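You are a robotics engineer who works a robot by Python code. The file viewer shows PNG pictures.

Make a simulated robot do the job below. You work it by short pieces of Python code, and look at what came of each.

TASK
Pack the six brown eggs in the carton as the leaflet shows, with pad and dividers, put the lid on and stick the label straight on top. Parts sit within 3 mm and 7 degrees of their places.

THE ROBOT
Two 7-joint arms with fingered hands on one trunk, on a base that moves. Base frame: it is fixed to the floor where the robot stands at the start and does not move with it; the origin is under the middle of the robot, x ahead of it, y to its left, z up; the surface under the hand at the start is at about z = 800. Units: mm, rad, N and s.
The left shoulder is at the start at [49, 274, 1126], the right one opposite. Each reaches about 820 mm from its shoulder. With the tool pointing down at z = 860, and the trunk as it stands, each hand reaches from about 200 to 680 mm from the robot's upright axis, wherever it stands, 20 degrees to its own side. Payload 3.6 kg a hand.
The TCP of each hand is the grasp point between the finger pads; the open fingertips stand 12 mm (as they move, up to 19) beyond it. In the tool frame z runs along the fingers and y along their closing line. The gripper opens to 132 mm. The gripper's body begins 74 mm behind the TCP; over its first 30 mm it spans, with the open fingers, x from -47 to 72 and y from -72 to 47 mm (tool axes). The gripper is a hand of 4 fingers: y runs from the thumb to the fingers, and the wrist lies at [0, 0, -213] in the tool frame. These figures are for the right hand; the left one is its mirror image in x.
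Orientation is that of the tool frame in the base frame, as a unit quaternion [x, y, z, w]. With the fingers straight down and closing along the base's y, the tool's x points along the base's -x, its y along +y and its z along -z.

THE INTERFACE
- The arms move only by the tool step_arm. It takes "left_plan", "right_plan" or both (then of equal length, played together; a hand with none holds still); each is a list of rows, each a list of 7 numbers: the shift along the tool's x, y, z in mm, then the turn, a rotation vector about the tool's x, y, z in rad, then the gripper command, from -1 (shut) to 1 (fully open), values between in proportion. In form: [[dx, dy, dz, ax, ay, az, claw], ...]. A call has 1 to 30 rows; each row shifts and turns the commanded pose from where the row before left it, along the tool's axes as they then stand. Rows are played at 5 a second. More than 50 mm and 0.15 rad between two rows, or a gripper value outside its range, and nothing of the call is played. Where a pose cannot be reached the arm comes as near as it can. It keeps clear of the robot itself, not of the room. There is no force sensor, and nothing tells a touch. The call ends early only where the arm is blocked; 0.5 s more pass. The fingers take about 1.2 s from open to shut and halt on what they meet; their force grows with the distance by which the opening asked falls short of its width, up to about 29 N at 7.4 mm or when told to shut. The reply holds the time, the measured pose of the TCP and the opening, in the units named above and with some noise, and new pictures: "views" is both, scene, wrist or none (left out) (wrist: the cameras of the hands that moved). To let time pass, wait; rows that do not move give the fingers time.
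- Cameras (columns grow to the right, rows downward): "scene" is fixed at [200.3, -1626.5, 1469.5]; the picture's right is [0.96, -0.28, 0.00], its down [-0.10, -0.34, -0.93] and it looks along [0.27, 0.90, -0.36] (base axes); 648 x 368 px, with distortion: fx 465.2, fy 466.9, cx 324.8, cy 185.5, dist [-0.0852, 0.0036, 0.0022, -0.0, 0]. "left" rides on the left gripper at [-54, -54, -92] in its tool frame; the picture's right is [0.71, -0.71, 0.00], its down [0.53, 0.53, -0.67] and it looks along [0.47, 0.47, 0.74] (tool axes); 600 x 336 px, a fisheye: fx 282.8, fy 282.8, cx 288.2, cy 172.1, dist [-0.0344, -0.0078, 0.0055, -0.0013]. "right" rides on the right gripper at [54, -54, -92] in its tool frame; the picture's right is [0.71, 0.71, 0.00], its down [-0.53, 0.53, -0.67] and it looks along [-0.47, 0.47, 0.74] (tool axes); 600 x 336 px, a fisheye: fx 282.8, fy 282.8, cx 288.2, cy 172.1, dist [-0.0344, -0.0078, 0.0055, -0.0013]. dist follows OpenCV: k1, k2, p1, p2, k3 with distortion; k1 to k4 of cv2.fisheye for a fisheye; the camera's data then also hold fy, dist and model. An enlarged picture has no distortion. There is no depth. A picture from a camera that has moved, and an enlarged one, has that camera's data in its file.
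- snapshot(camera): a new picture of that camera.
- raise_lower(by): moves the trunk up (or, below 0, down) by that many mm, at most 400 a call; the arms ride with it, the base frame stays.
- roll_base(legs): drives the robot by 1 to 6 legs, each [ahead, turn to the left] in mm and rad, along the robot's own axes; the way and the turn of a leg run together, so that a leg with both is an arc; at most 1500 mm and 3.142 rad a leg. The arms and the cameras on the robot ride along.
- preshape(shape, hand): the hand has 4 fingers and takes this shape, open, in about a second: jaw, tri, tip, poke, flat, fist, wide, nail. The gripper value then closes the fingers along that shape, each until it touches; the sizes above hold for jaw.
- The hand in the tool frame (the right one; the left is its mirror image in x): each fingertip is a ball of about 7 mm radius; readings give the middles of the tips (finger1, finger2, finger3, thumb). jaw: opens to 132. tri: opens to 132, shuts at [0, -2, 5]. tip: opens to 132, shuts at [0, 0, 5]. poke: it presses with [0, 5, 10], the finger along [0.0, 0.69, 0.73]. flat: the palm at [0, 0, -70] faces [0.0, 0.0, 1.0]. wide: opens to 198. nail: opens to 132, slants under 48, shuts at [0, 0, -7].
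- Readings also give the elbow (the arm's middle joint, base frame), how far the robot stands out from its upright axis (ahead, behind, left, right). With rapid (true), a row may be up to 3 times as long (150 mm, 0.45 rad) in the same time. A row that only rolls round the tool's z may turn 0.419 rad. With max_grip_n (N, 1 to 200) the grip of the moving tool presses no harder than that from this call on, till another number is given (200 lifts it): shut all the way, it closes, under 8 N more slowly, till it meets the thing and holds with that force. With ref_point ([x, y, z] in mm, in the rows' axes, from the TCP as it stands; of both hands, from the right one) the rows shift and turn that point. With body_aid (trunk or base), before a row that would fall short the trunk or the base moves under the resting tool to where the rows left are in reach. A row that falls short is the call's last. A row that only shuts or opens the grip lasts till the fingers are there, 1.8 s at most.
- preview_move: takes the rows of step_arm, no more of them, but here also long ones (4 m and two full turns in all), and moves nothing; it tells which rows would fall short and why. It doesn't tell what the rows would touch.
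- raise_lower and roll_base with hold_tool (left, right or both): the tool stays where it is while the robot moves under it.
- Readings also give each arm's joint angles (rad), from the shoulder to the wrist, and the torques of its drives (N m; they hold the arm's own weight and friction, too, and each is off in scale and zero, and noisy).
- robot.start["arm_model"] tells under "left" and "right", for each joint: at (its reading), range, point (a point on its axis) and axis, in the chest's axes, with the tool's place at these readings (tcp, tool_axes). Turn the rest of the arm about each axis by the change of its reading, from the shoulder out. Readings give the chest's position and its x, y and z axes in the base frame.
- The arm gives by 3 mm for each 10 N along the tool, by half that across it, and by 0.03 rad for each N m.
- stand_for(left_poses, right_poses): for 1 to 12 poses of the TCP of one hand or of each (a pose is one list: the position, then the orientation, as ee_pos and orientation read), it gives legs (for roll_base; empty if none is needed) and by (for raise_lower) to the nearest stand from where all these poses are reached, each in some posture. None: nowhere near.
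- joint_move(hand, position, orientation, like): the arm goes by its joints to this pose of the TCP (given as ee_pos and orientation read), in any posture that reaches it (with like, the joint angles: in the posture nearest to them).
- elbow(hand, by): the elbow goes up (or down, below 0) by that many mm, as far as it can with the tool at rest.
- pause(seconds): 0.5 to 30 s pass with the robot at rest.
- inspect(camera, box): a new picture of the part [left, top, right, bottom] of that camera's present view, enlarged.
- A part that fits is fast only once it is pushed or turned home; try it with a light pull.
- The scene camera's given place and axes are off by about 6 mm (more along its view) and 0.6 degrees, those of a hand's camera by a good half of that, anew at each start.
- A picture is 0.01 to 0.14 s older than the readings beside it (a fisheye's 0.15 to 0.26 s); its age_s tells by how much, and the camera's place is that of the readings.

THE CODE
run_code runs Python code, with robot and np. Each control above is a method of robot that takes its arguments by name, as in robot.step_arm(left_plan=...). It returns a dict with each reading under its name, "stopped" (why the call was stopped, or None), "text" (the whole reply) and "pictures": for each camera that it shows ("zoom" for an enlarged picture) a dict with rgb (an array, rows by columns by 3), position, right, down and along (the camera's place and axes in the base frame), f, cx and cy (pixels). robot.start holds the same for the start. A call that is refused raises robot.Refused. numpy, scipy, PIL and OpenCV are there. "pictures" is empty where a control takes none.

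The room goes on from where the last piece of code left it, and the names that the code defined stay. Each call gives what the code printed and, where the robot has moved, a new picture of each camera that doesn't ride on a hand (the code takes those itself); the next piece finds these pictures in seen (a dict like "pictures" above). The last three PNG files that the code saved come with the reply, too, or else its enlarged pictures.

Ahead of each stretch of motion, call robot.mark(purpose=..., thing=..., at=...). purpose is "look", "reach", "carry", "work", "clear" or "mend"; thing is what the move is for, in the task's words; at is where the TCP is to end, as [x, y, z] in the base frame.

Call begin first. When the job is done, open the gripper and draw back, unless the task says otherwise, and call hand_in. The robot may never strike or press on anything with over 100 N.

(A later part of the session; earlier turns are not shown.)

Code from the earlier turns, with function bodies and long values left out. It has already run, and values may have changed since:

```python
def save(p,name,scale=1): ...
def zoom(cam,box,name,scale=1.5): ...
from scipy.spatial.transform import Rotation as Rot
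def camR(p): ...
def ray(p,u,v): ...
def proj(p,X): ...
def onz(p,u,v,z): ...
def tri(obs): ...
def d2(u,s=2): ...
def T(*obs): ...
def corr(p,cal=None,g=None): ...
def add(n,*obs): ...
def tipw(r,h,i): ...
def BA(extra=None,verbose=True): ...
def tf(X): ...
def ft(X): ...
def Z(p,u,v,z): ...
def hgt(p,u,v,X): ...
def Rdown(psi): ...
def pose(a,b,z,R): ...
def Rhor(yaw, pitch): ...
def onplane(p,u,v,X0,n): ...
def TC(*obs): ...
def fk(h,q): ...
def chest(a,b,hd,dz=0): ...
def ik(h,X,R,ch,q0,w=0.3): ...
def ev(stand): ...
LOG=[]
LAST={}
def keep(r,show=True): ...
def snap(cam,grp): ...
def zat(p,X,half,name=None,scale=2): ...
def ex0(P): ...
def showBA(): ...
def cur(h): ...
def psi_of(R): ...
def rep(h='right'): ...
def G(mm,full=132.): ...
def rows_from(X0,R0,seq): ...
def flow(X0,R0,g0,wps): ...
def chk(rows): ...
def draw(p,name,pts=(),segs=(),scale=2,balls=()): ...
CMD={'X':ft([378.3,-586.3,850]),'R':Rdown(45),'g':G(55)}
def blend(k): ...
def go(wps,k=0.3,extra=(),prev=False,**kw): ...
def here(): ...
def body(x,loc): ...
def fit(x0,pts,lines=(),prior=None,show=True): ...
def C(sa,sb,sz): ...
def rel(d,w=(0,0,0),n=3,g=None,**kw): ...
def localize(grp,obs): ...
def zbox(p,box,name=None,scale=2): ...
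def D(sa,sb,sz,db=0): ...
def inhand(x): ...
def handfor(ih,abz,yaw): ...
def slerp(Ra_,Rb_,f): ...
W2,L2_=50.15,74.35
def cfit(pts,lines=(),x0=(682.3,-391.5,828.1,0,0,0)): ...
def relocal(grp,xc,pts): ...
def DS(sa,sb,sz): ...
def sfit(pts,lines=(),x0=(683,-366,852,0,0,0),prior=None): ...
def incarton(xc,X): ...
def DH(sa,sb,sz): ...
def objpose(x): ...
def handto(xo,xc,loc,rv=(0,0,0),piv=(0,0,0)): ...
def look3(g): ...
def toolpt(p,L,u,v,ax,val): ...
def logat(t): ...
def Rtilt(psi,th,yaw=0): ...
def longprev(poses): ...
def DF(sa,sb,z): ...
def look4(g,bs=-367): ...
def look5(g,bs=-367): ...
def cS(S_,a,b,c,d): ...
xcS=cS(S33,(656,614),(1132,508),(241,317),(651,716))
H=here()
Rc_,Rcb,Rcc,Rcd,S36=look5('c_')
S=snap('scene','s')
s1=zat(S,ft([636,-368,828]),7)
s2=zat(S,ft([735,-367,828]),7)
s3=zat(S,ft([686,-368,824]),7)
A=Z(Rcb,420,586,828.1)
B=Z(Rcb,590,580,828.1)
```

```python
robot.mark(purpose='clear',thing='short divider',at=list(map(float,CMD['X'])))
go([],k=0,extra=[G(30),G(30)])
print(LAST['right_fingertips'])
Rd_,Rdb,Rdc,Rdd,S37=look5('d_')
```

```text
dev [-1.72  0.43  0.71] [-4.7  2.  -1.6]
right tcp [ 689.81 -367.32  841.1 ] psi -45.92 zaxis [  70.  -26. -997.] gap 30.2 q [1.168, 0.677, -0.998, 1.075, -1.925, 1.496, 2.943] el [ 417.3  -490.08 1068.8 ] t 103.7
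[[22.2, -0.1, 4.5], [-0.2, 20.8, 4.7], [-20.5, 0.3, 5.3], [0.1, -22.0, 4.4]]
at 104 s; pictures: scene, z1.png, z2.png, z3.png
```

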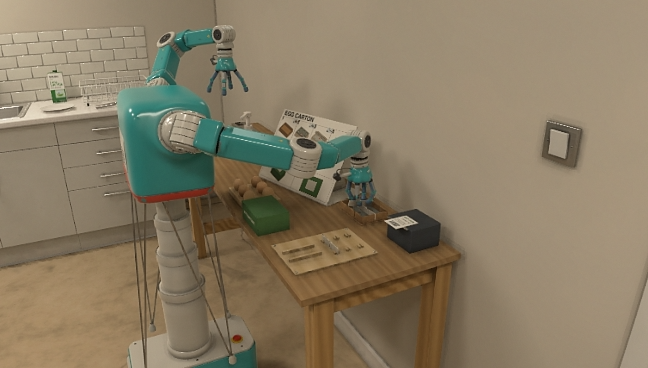

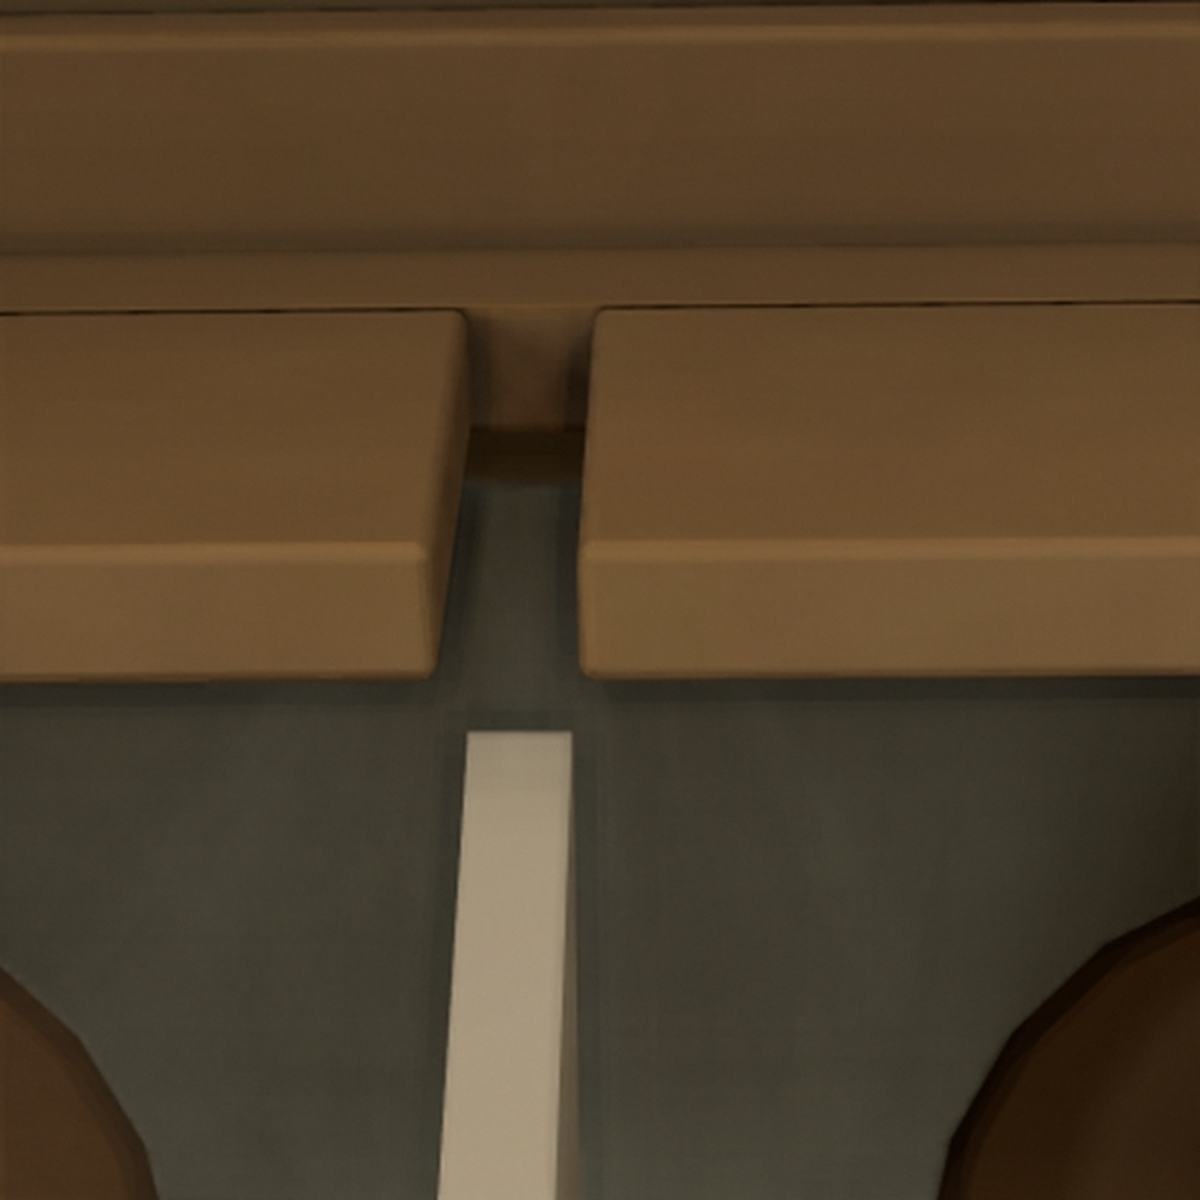

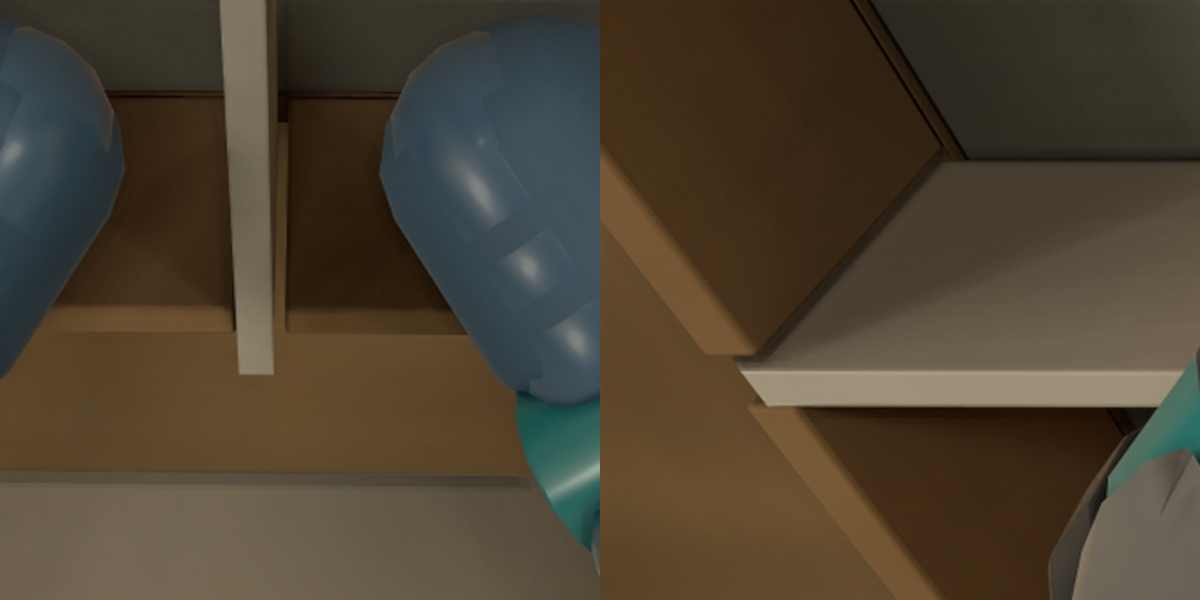

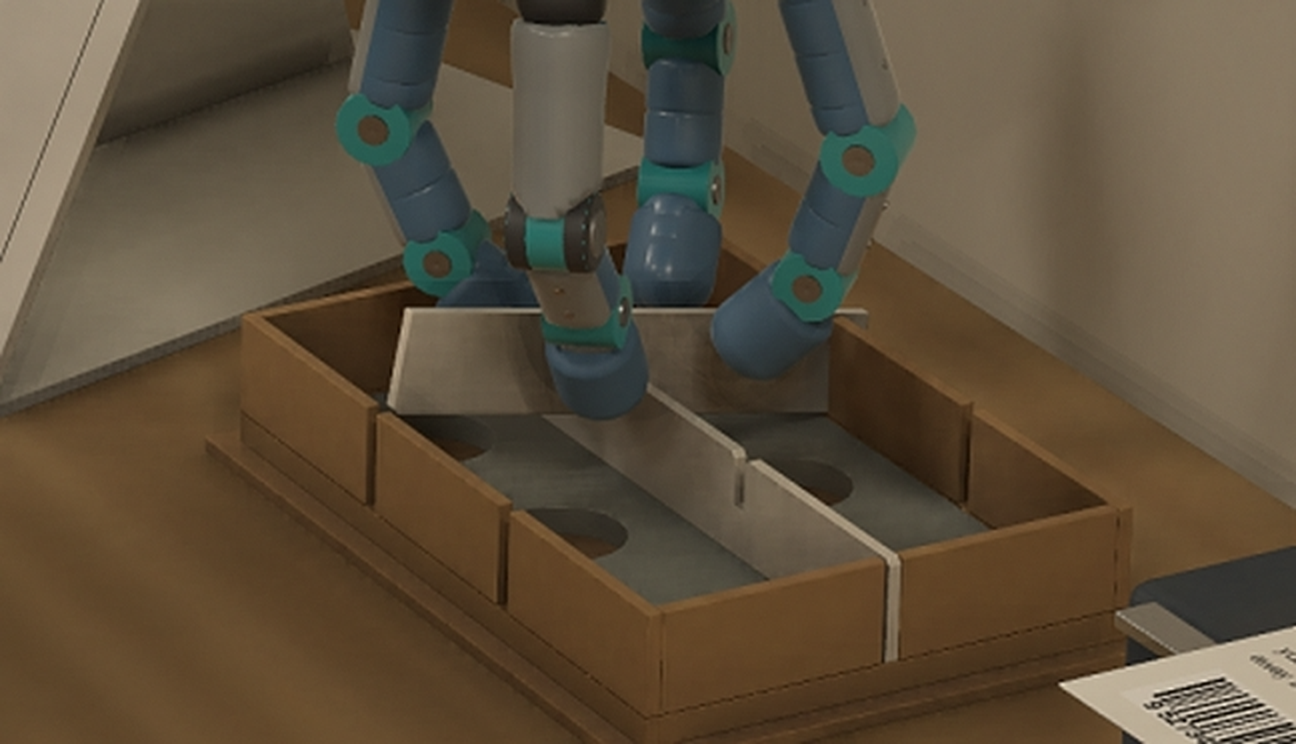

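```python
S38=snap('scene','s'); S38a=zat(S38,ft([686,-368,824]),14,'z3.png')
Re_=snap('right','e_'); save(Re_,'z1.png',2)
Rea=zat(Re_,ft([675,-367,828]),85,'z2.png')
```

```text
at 104 s; pictures: z3.png, z1.png, z2.png
```

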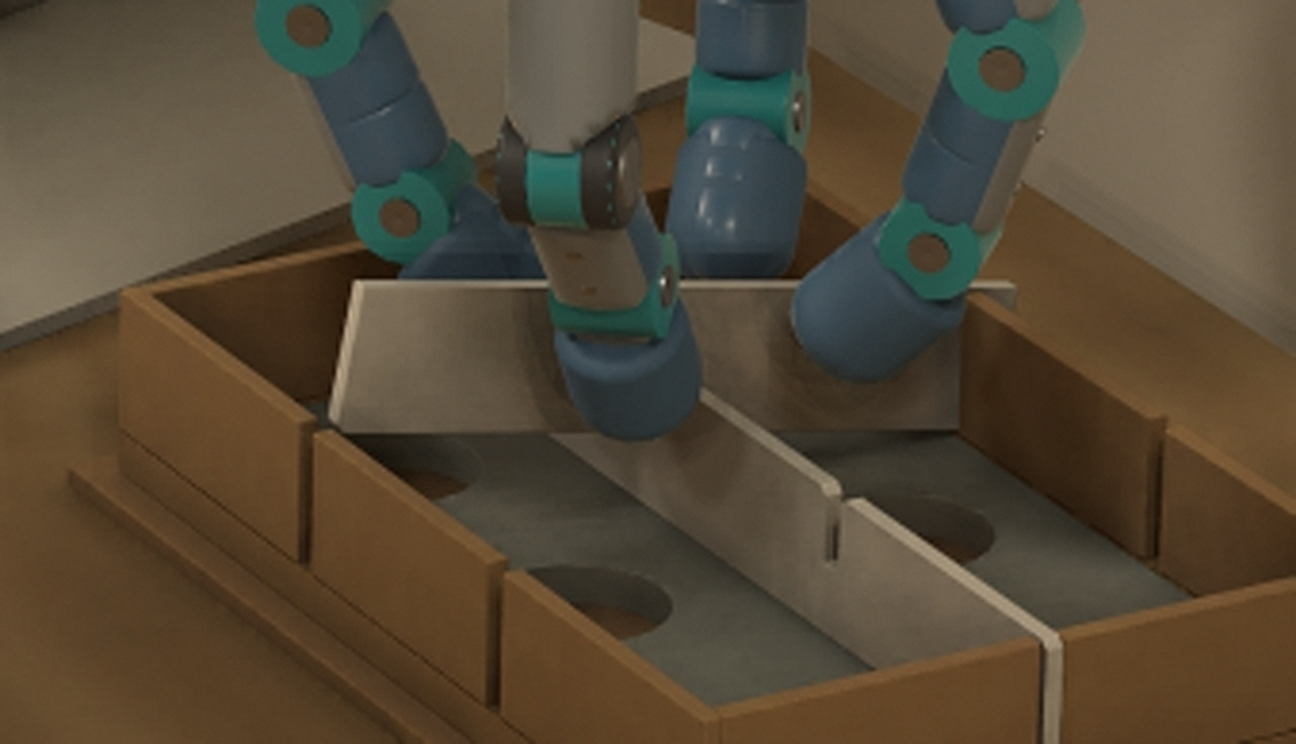

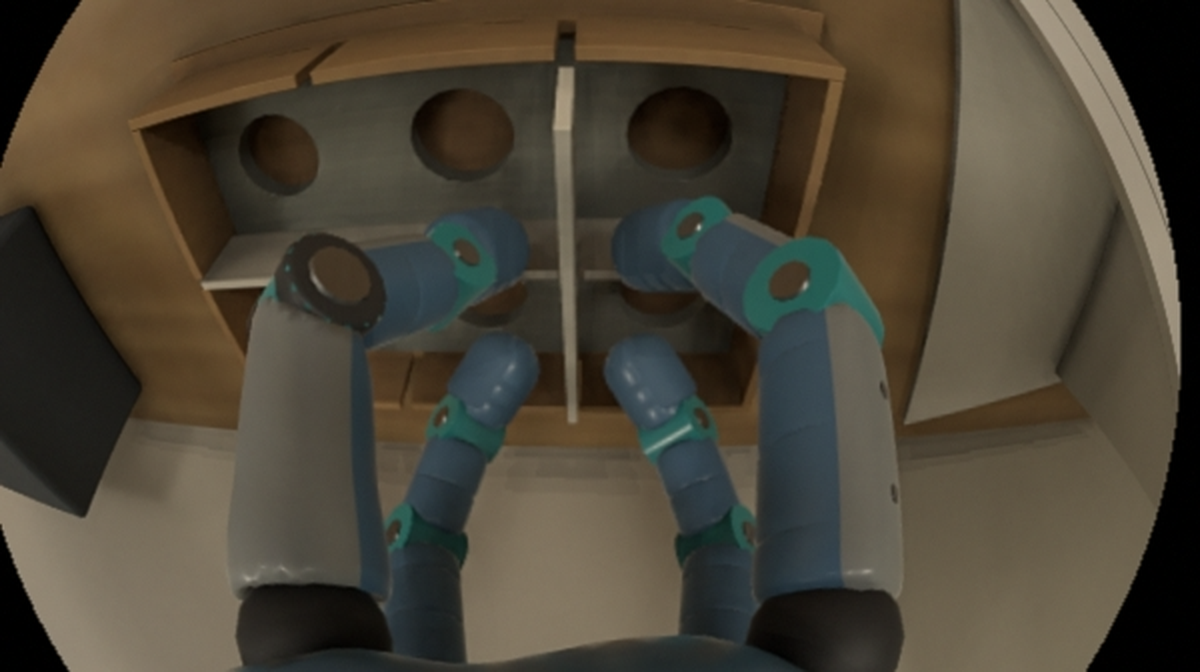

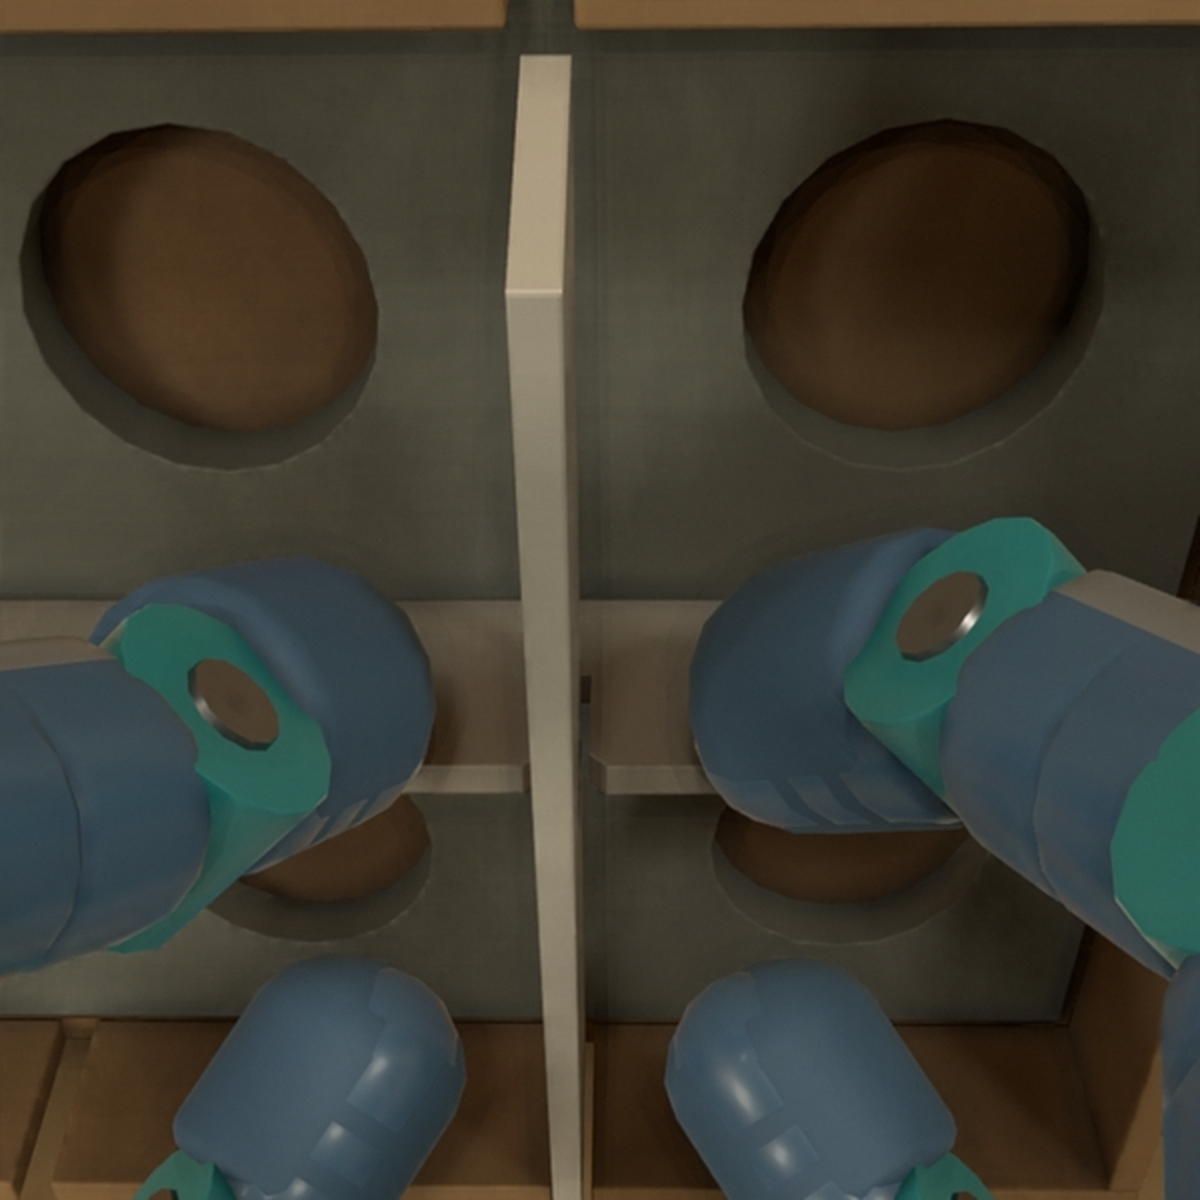

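```python
xcS=cS(S37,(661,614),(1131,510),(241,317),(661,712)) if False else xcS
print('xcS',xcS)
draw(S37,'z3.png',segs=[(body(xcS,[-W2,-L2_,0]),body(xcS,[W2,-L2_,0])),(body(xcS,[-W2,-L2_,0]),body(xcS,[-W2,L2_,0])),(body(xcS,[W2,-L2_,0]),body(xcS,[W2,L2_,0]))])
for p in (Rea,Rdb,Rdc): p['grp']='e_'
cp=[(Re_,130,124,[-W2,-L2_,0]),(Re_,846,70,[-W2,L2_,0]),
    (Rdb,434,680,[-W2+3,24.25-1.7,0]),(Rdb,582,678,[-W2+3,24.25+1.7,0]),(Rdb,467,308,[-W2,24.25-1.7,-19.8]),(Rdb,594,306,[-W2,24.25+1.7,-19.8]),
    (Rdc,468,662,[W2,24.25-1.7,0]),(Rdc,572,664,[W2,24.25+1.7,0])]
relocal('e_',xcS,cp)
sp=[(Rea,506,292,DF(-1,-1,0)),(Rea,561,292,DF(-1,1,0)),(Rea,521,56,DF(-1,-1,19.1)),(Rea,571,56,DF(-1,1,19.1)),
    (Rdb,468,732,DF(-1,-1,19.1)),(Rdb,571,732,DF(-1,1,19.1)),
    (Rdc,478,750,DF(1,-1,0)),(Rdc,546,750,DF(1,1,0)),
    (S38a,365,289,DF(-1,-1,0)),(S38a,341,422,DF(-1,-1,19.1)),(S38a,1017,291,DF(1,-1,0))]
xs=fit([694,-368,837,0,200,8],sp)
for l in ([-50.12,0,0],[-50.12,0,-19.1],[0,0,0],[0,0,-19.1],[50.12,0,0],[50.12,0,-19.1]): print(l,incarton(xcS,body(xs,l)))
print('tcp',incarton(xcS,cur('right')[0]),[incarton(xcS,tipw(LAST,'right',i)) for i in range(4)])
```

```text
xcS [ 685.76 -392.26  828.1     0.      0.      8.49]
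loc [ 2.52  0.96 -1.25 -0.15  5.22 10.3 ] [-0.7 -1.6 -0.  -0.9  1.3  0.5 -1.7  0.9  0.3 -0.6 -0.6 -0.3  3.1  0.1 -0.5 -0.5]
fit [ 692.52 -368.09  836.97   -1.09  189.04    1.12] 
 res [-0.7  0.8  1.1  0.8 -0.4 -0.5  0.4 -0.5 -0.9 -0.1  1.1 -0.2 -1.1 -0.2  0.9  0.2  1.6  0.3  0.2  3.6 -0.  -1.5] 
 sd [0.07 0.06 0.14 5.51 1.73 0.98]
[-50.12, 0, 0] [-42.26  24.48  18.29]
[-50.12, 0, -19.1] [-45.85  24.49  -0.47]
[0, 0, 0] [ 6.96 24.11  8.87]
[0, 0, -19.1] [ 3.37 24.12 -9.89]
[50.12, 0, 0] [56.19 23.75 -0.55]
[50.12, 0, -19.1] [ 52.6   23.75 -19.31]
tcp [ 4.26 24.91 13.  ] [array([-10.74,  40.8 ,   7.02]), array([19.78, 38.98,  9.  ]), array([18.91, 10.13,  9.1 ]), array([-11.43,   9.71,   7.89])]
at 104 s; pictures: z3.png
```

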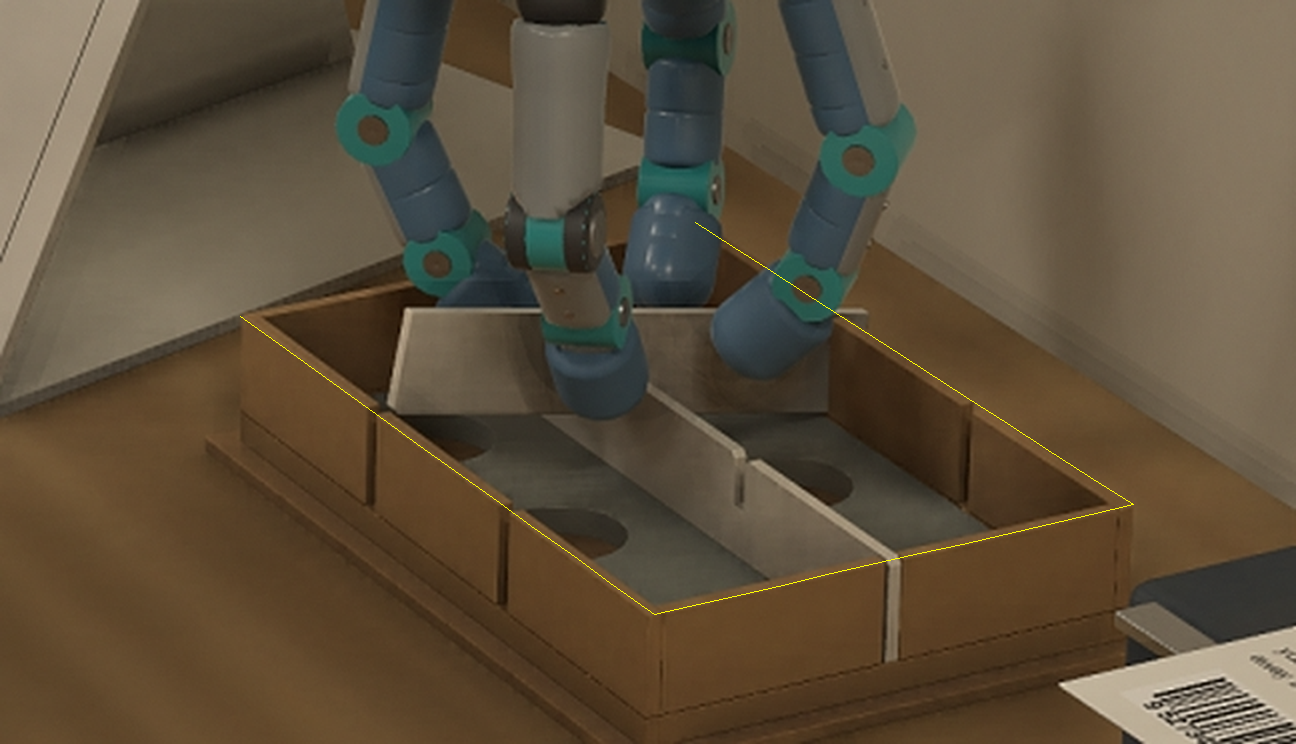

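```python
def cw(l): return tf(body(xcS,l))
Rg=Rot.from_rotvec(ft([0,0.06,0]))*Rdown(-45+np.degrees(xcS[5]/1000))
print(tf(Rg.apply([0,0,1])))
tipc=cw([-17,24.6,8.9]); Xg=tipc-5*tf(Rg.apply([0,0,1])); print(Xg)
H=here()
wps=[((H+Xg)/2+[0,0,4.0],slerp(CMD['R'],Rg,0.5),G(26),3),(Xg,Rg,G(21),3)]
go(wps,prev=True)
```

```text
[-0.06  0.   -1.  ]
[ 668.85 -367.81  841.99]
rows 6 max step 4.7 max turn 0.026
every row is in reach
right fingertips at the last pose, as now bent (base frame): [[703.0, -233.0, 838.0], [733.0, -229.0, 836.0], [739.0, -258.0, 836.0], [709.0, -263.0, 838.0]]
at 104 s; pictures: scene
```

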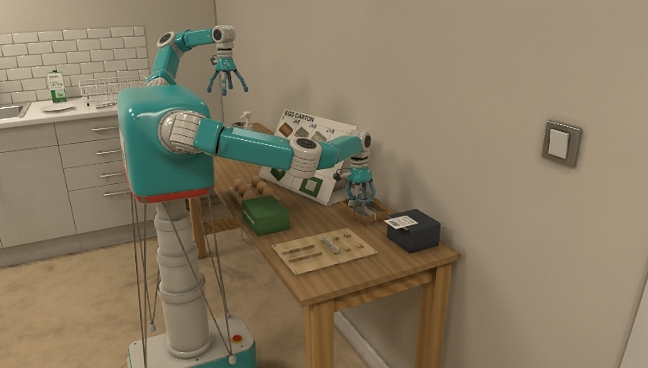

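```python
robot.mark(purpose='mend',thing='short divider',at=list(map(float,ft(Xg))))
wps=[(H+0.8*(Xg-H)+[0,0,5.0],slerp(CMD['R'],Rg,0.85),G(22),4),(Xg,Rg,G(21),2)]
go(wps,k=0.3,extra=[G(21)])
print(LAST['right_fingertips']); print([incarton(xcS,tipw(LAST,'right',i)) for i in range(4)])
Rf_=snap('right','f_'); Rfa=zat(Rf_,ft([662,-368,832]),70,'z1.png'); Rfb=zat(Rf_,ft([636,-368,828]),40,'z2.png')
S39=zat(snap('scene','s'),ft([682,-385,835]),20,'z3.png')
```

```text
dev [-0.03  1.84 -0.39] [-2.1 -2.7 -2.2]
right tcp [ 668.82 -365.97  841.6 ] psi -44.60 zaxis [ -57.   -2. -998.] gap 20.2 q [1.175, 0.668, -0.99, 1.035, -1.841, 1.595, 2.883] el [ 420.05 -488.83 1071.5 ] t 105.4
[[16.8, -0.2, 4.7], [0.3, 17.5, 4.9], [-17.6, 0.3, 5.1], [0.4, -18.2, 6.2]]
[array([-28.96,  38.19,   9.48]), array([-4.82, 38.99,  7.89]), array([-4.4 , 14.16,  7.7 ]), array([-30.23,  13.87,   8.08])]
at 105 s; pictures: scene, z1.png, z2.png, z3.png
```

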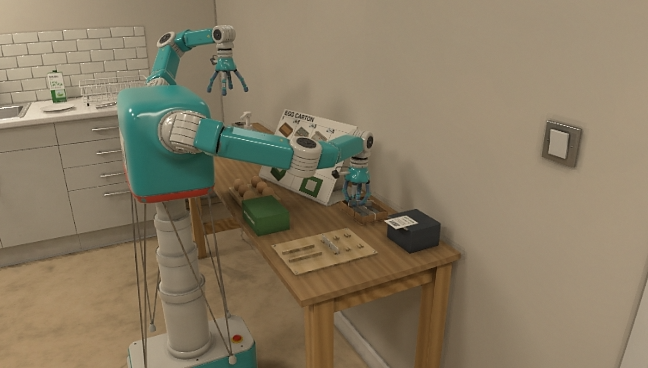

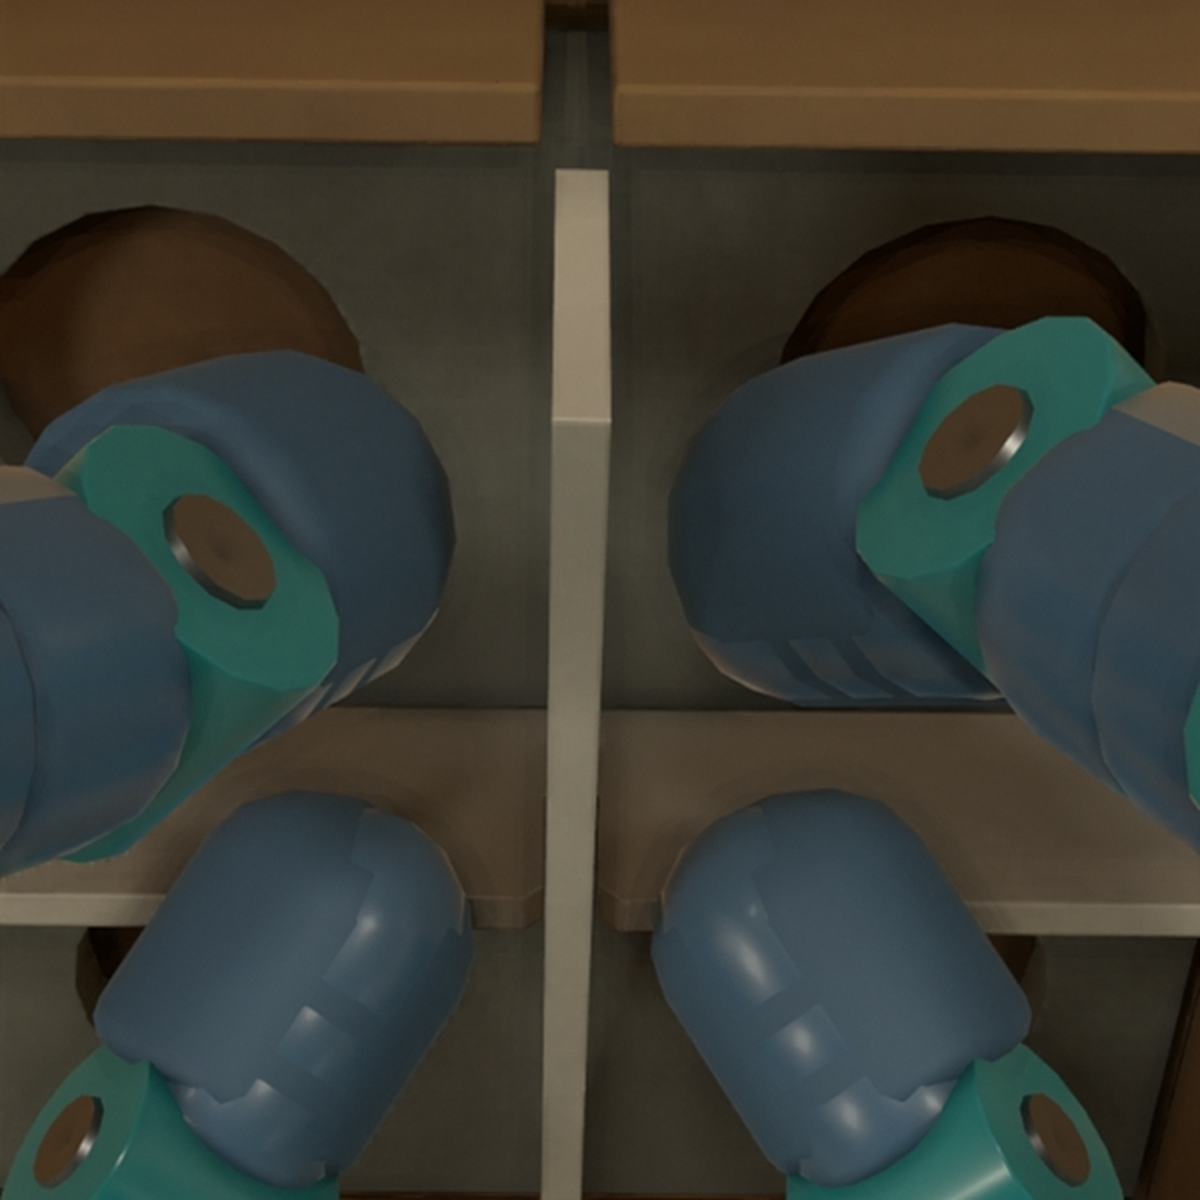

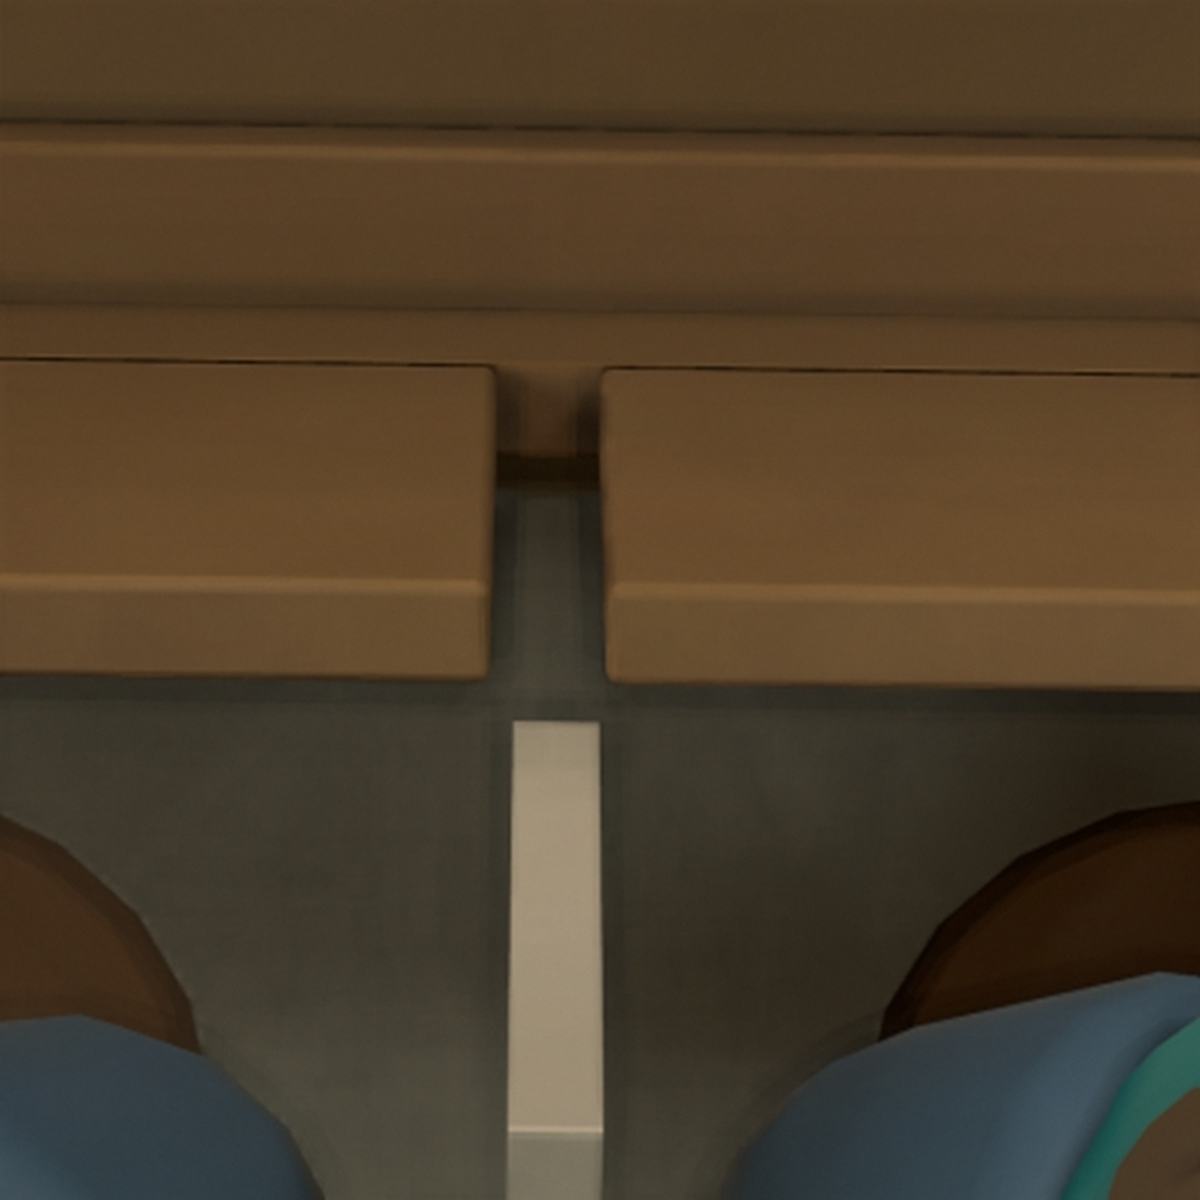

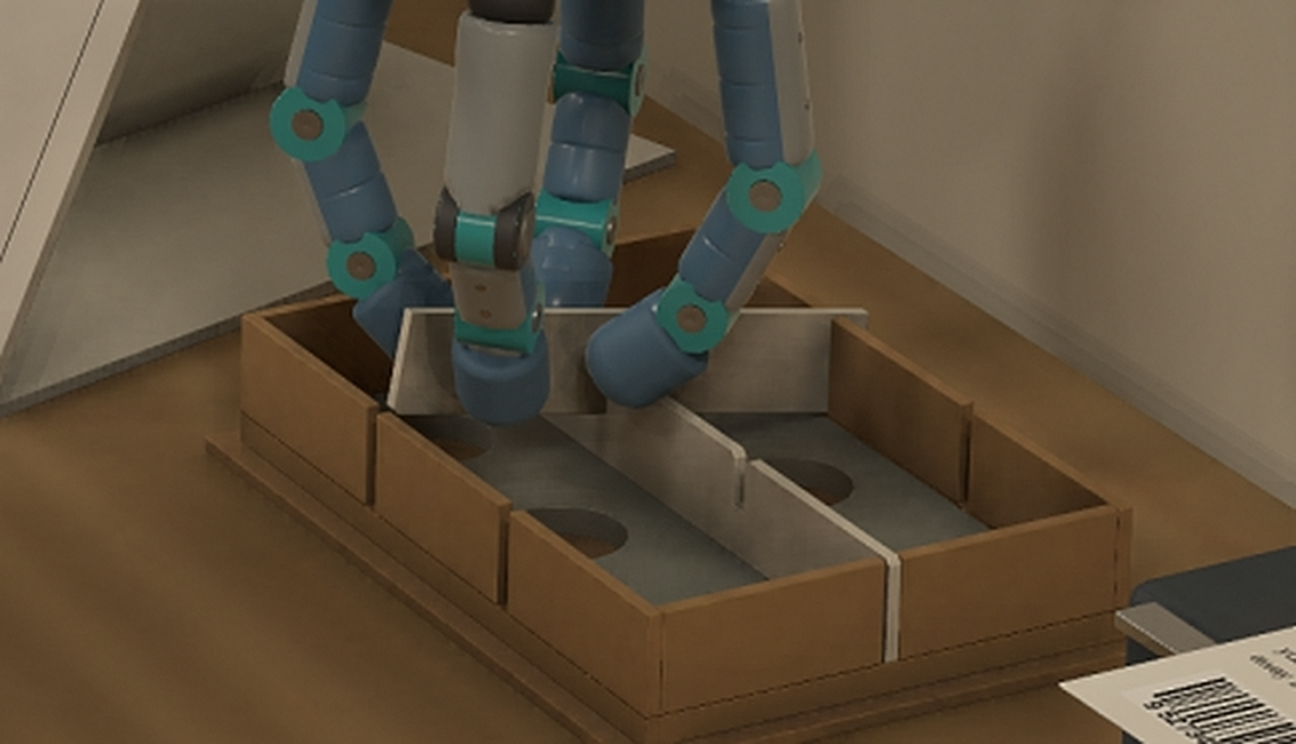

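```python
rel([0,0.45,0.3],(0,0,-9),n=2,k=0,extra=[-1,-1],max_grip_n=8)
print(LAST['right_fingertips'])
def look6(g,bs=-368):
    P=snap('right',g); a=zat(P,ft([668,bs,830]),85,'z1.png'); b=zat(P,ft([636,bs,828]),40,'z2.png')
    s=zat(snap('scene','s'),ft([682,-385,835]),20,'z3.png'); return P,a,b,s
Rg_,Rga,Rgb,S40=look6('g_')
```

```text
dev [-0.03  0.23  1.43] [-0.8 -0.1 -0.8]
right tcp [ 668.82 -366.58  843.6 ] psi -45.07 zaxis [ -59.   -1. -998.] gap 1.7 q [1.173, 0.67, -0.99, 1.04, -1.84, 1.597, 2.896] el [ 418.1  -490.12 1071.8 ] t 107.2
[[8.4, 0.1, 5.0], [0.4, 7.5, 5.4], [-8.1, 0.3, 4.9], [0.2, -6.4, 6.1]]
at 107 s; pictures: scene, z1.png, z2.png, z3.png
```

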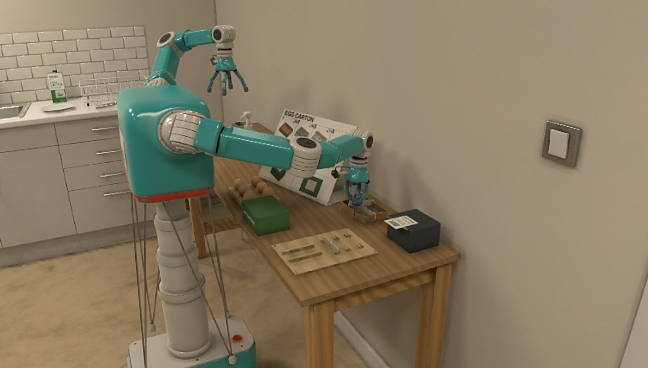

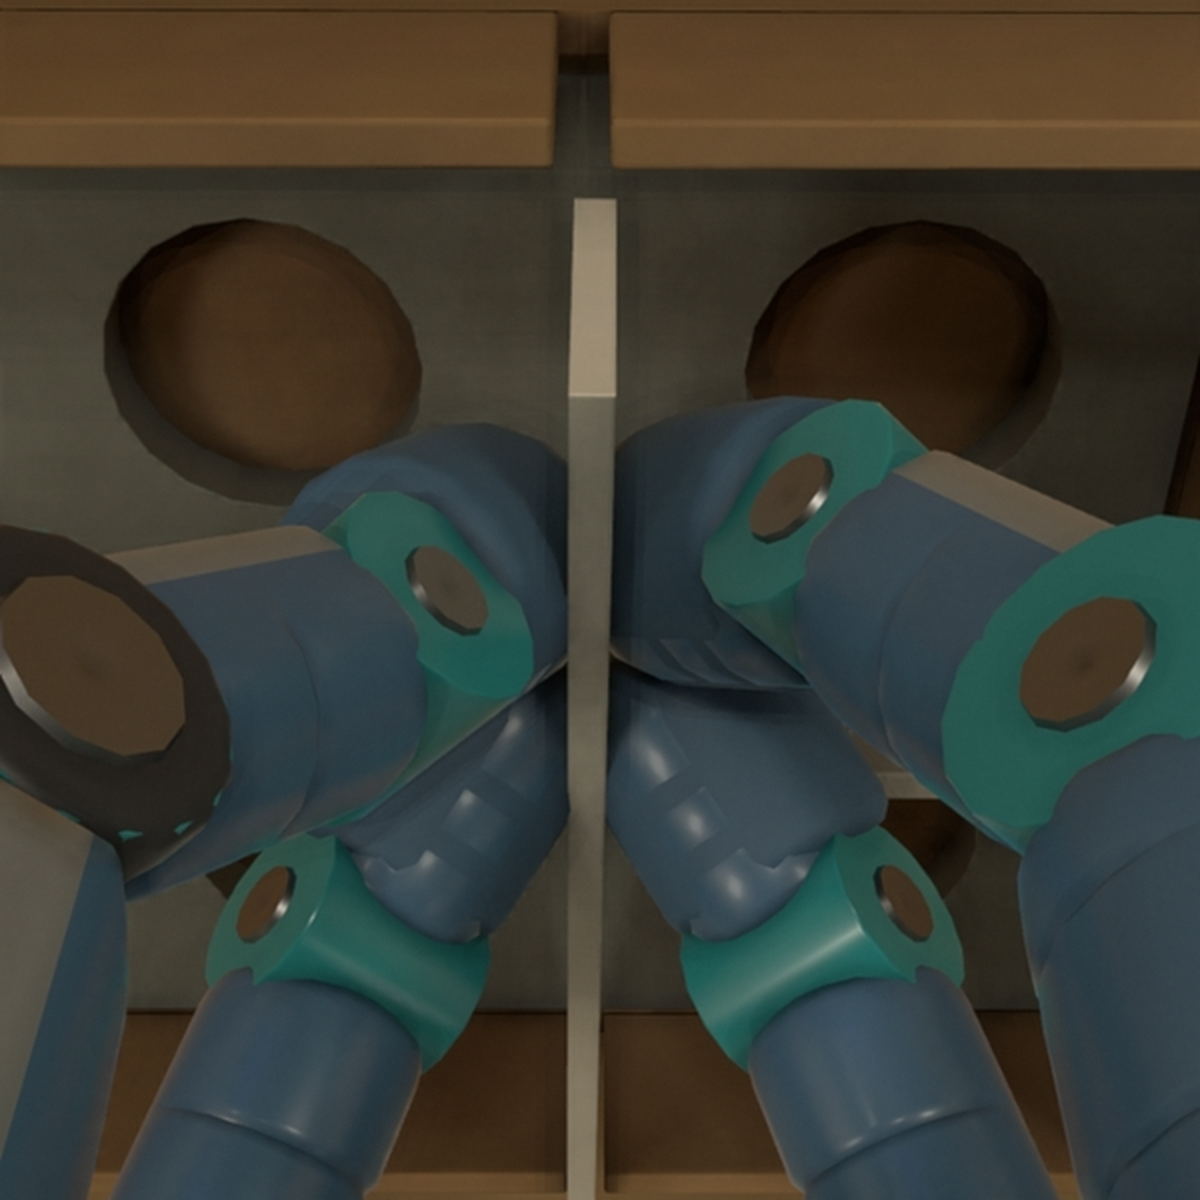

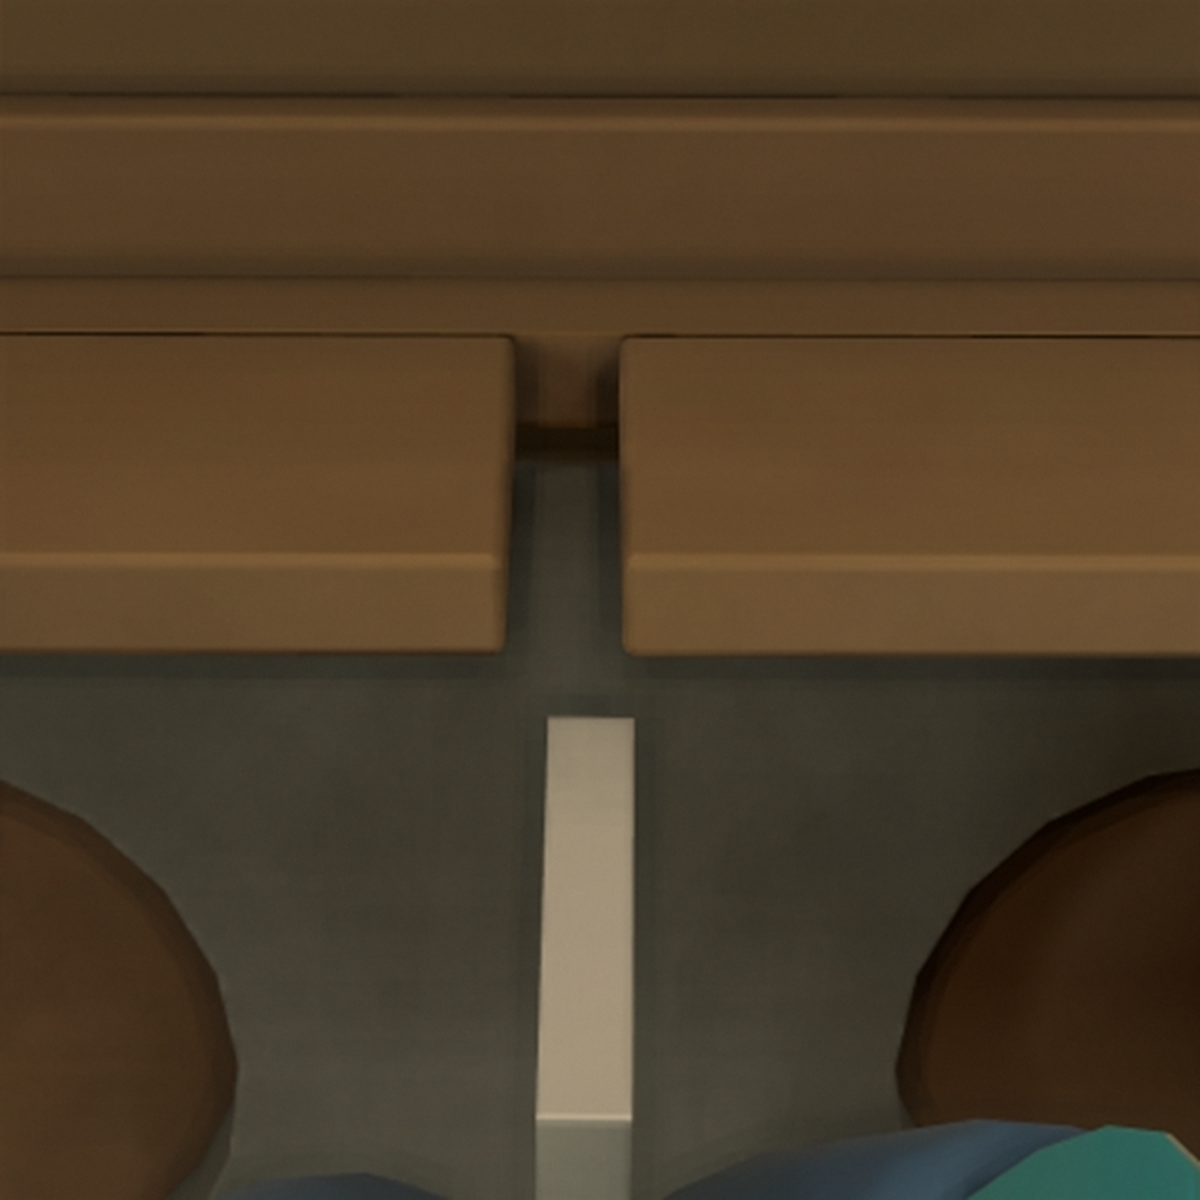

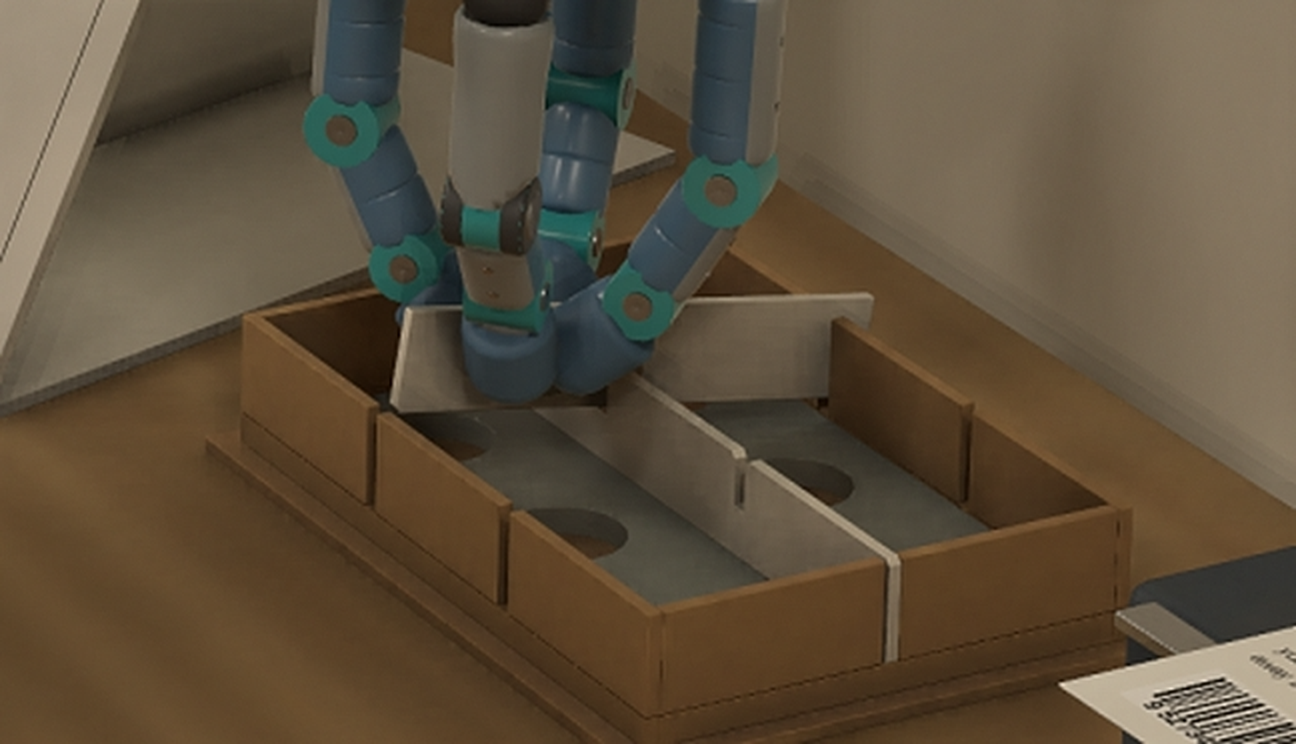

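```python
print([(l['t'],l['right_finger_gap']) for l in LOG])
Rgc=zat(Rg_,ft([738,-367,828]),30,'z1.png')
S40a=zat(snap('scene','s'),ft([686,-368,824]),14,'z3.png')
```

```text
[(2.3, 132.2), (7.6, 132.2), (12.9, 53.6), (15.5, 34.3), (20.8, 34.0), (21.9, 33.5), (23.2, 33.5), (24.9, 34.3), (26.4, 55.9), (30.3, 26.7), (32.0, 4.7), (36.5, 4.7), (37.7, 5.2), (38.3, 5.3), (38.8, 5.3), (40.7, 5.0), (42.6, 5.2), (43.5, 5.2), (44.7, 25.7), (48.6, 24.4), (49.7, 7.2), (51.2, 8.3), (56.5, 8.2), (58.6, 8.2), (59.9, 8.6), (61.6, 8.7), (63.1, 8.7), (65.0, 8.0), (66.5, 8.1), (67.3, 12.1), (72.7, 20.0), (78.1, 37.5), (78.6, 37.5), (79.5, 37.5), (81.2, 37.5), (83.1, 37.5), (87.2, 23.1), (88.9, 23.4), (92.8, 9.6), (95.7, 9.6), (97.9, 9.7), (99.9, 9.7), (100.8, 9.7), (102.3, 9.6), (103.7, 30.2), (105.4, 20.2), (107.2, 1.7)]
at 107 s; pictures: z1.png, z3.png
```

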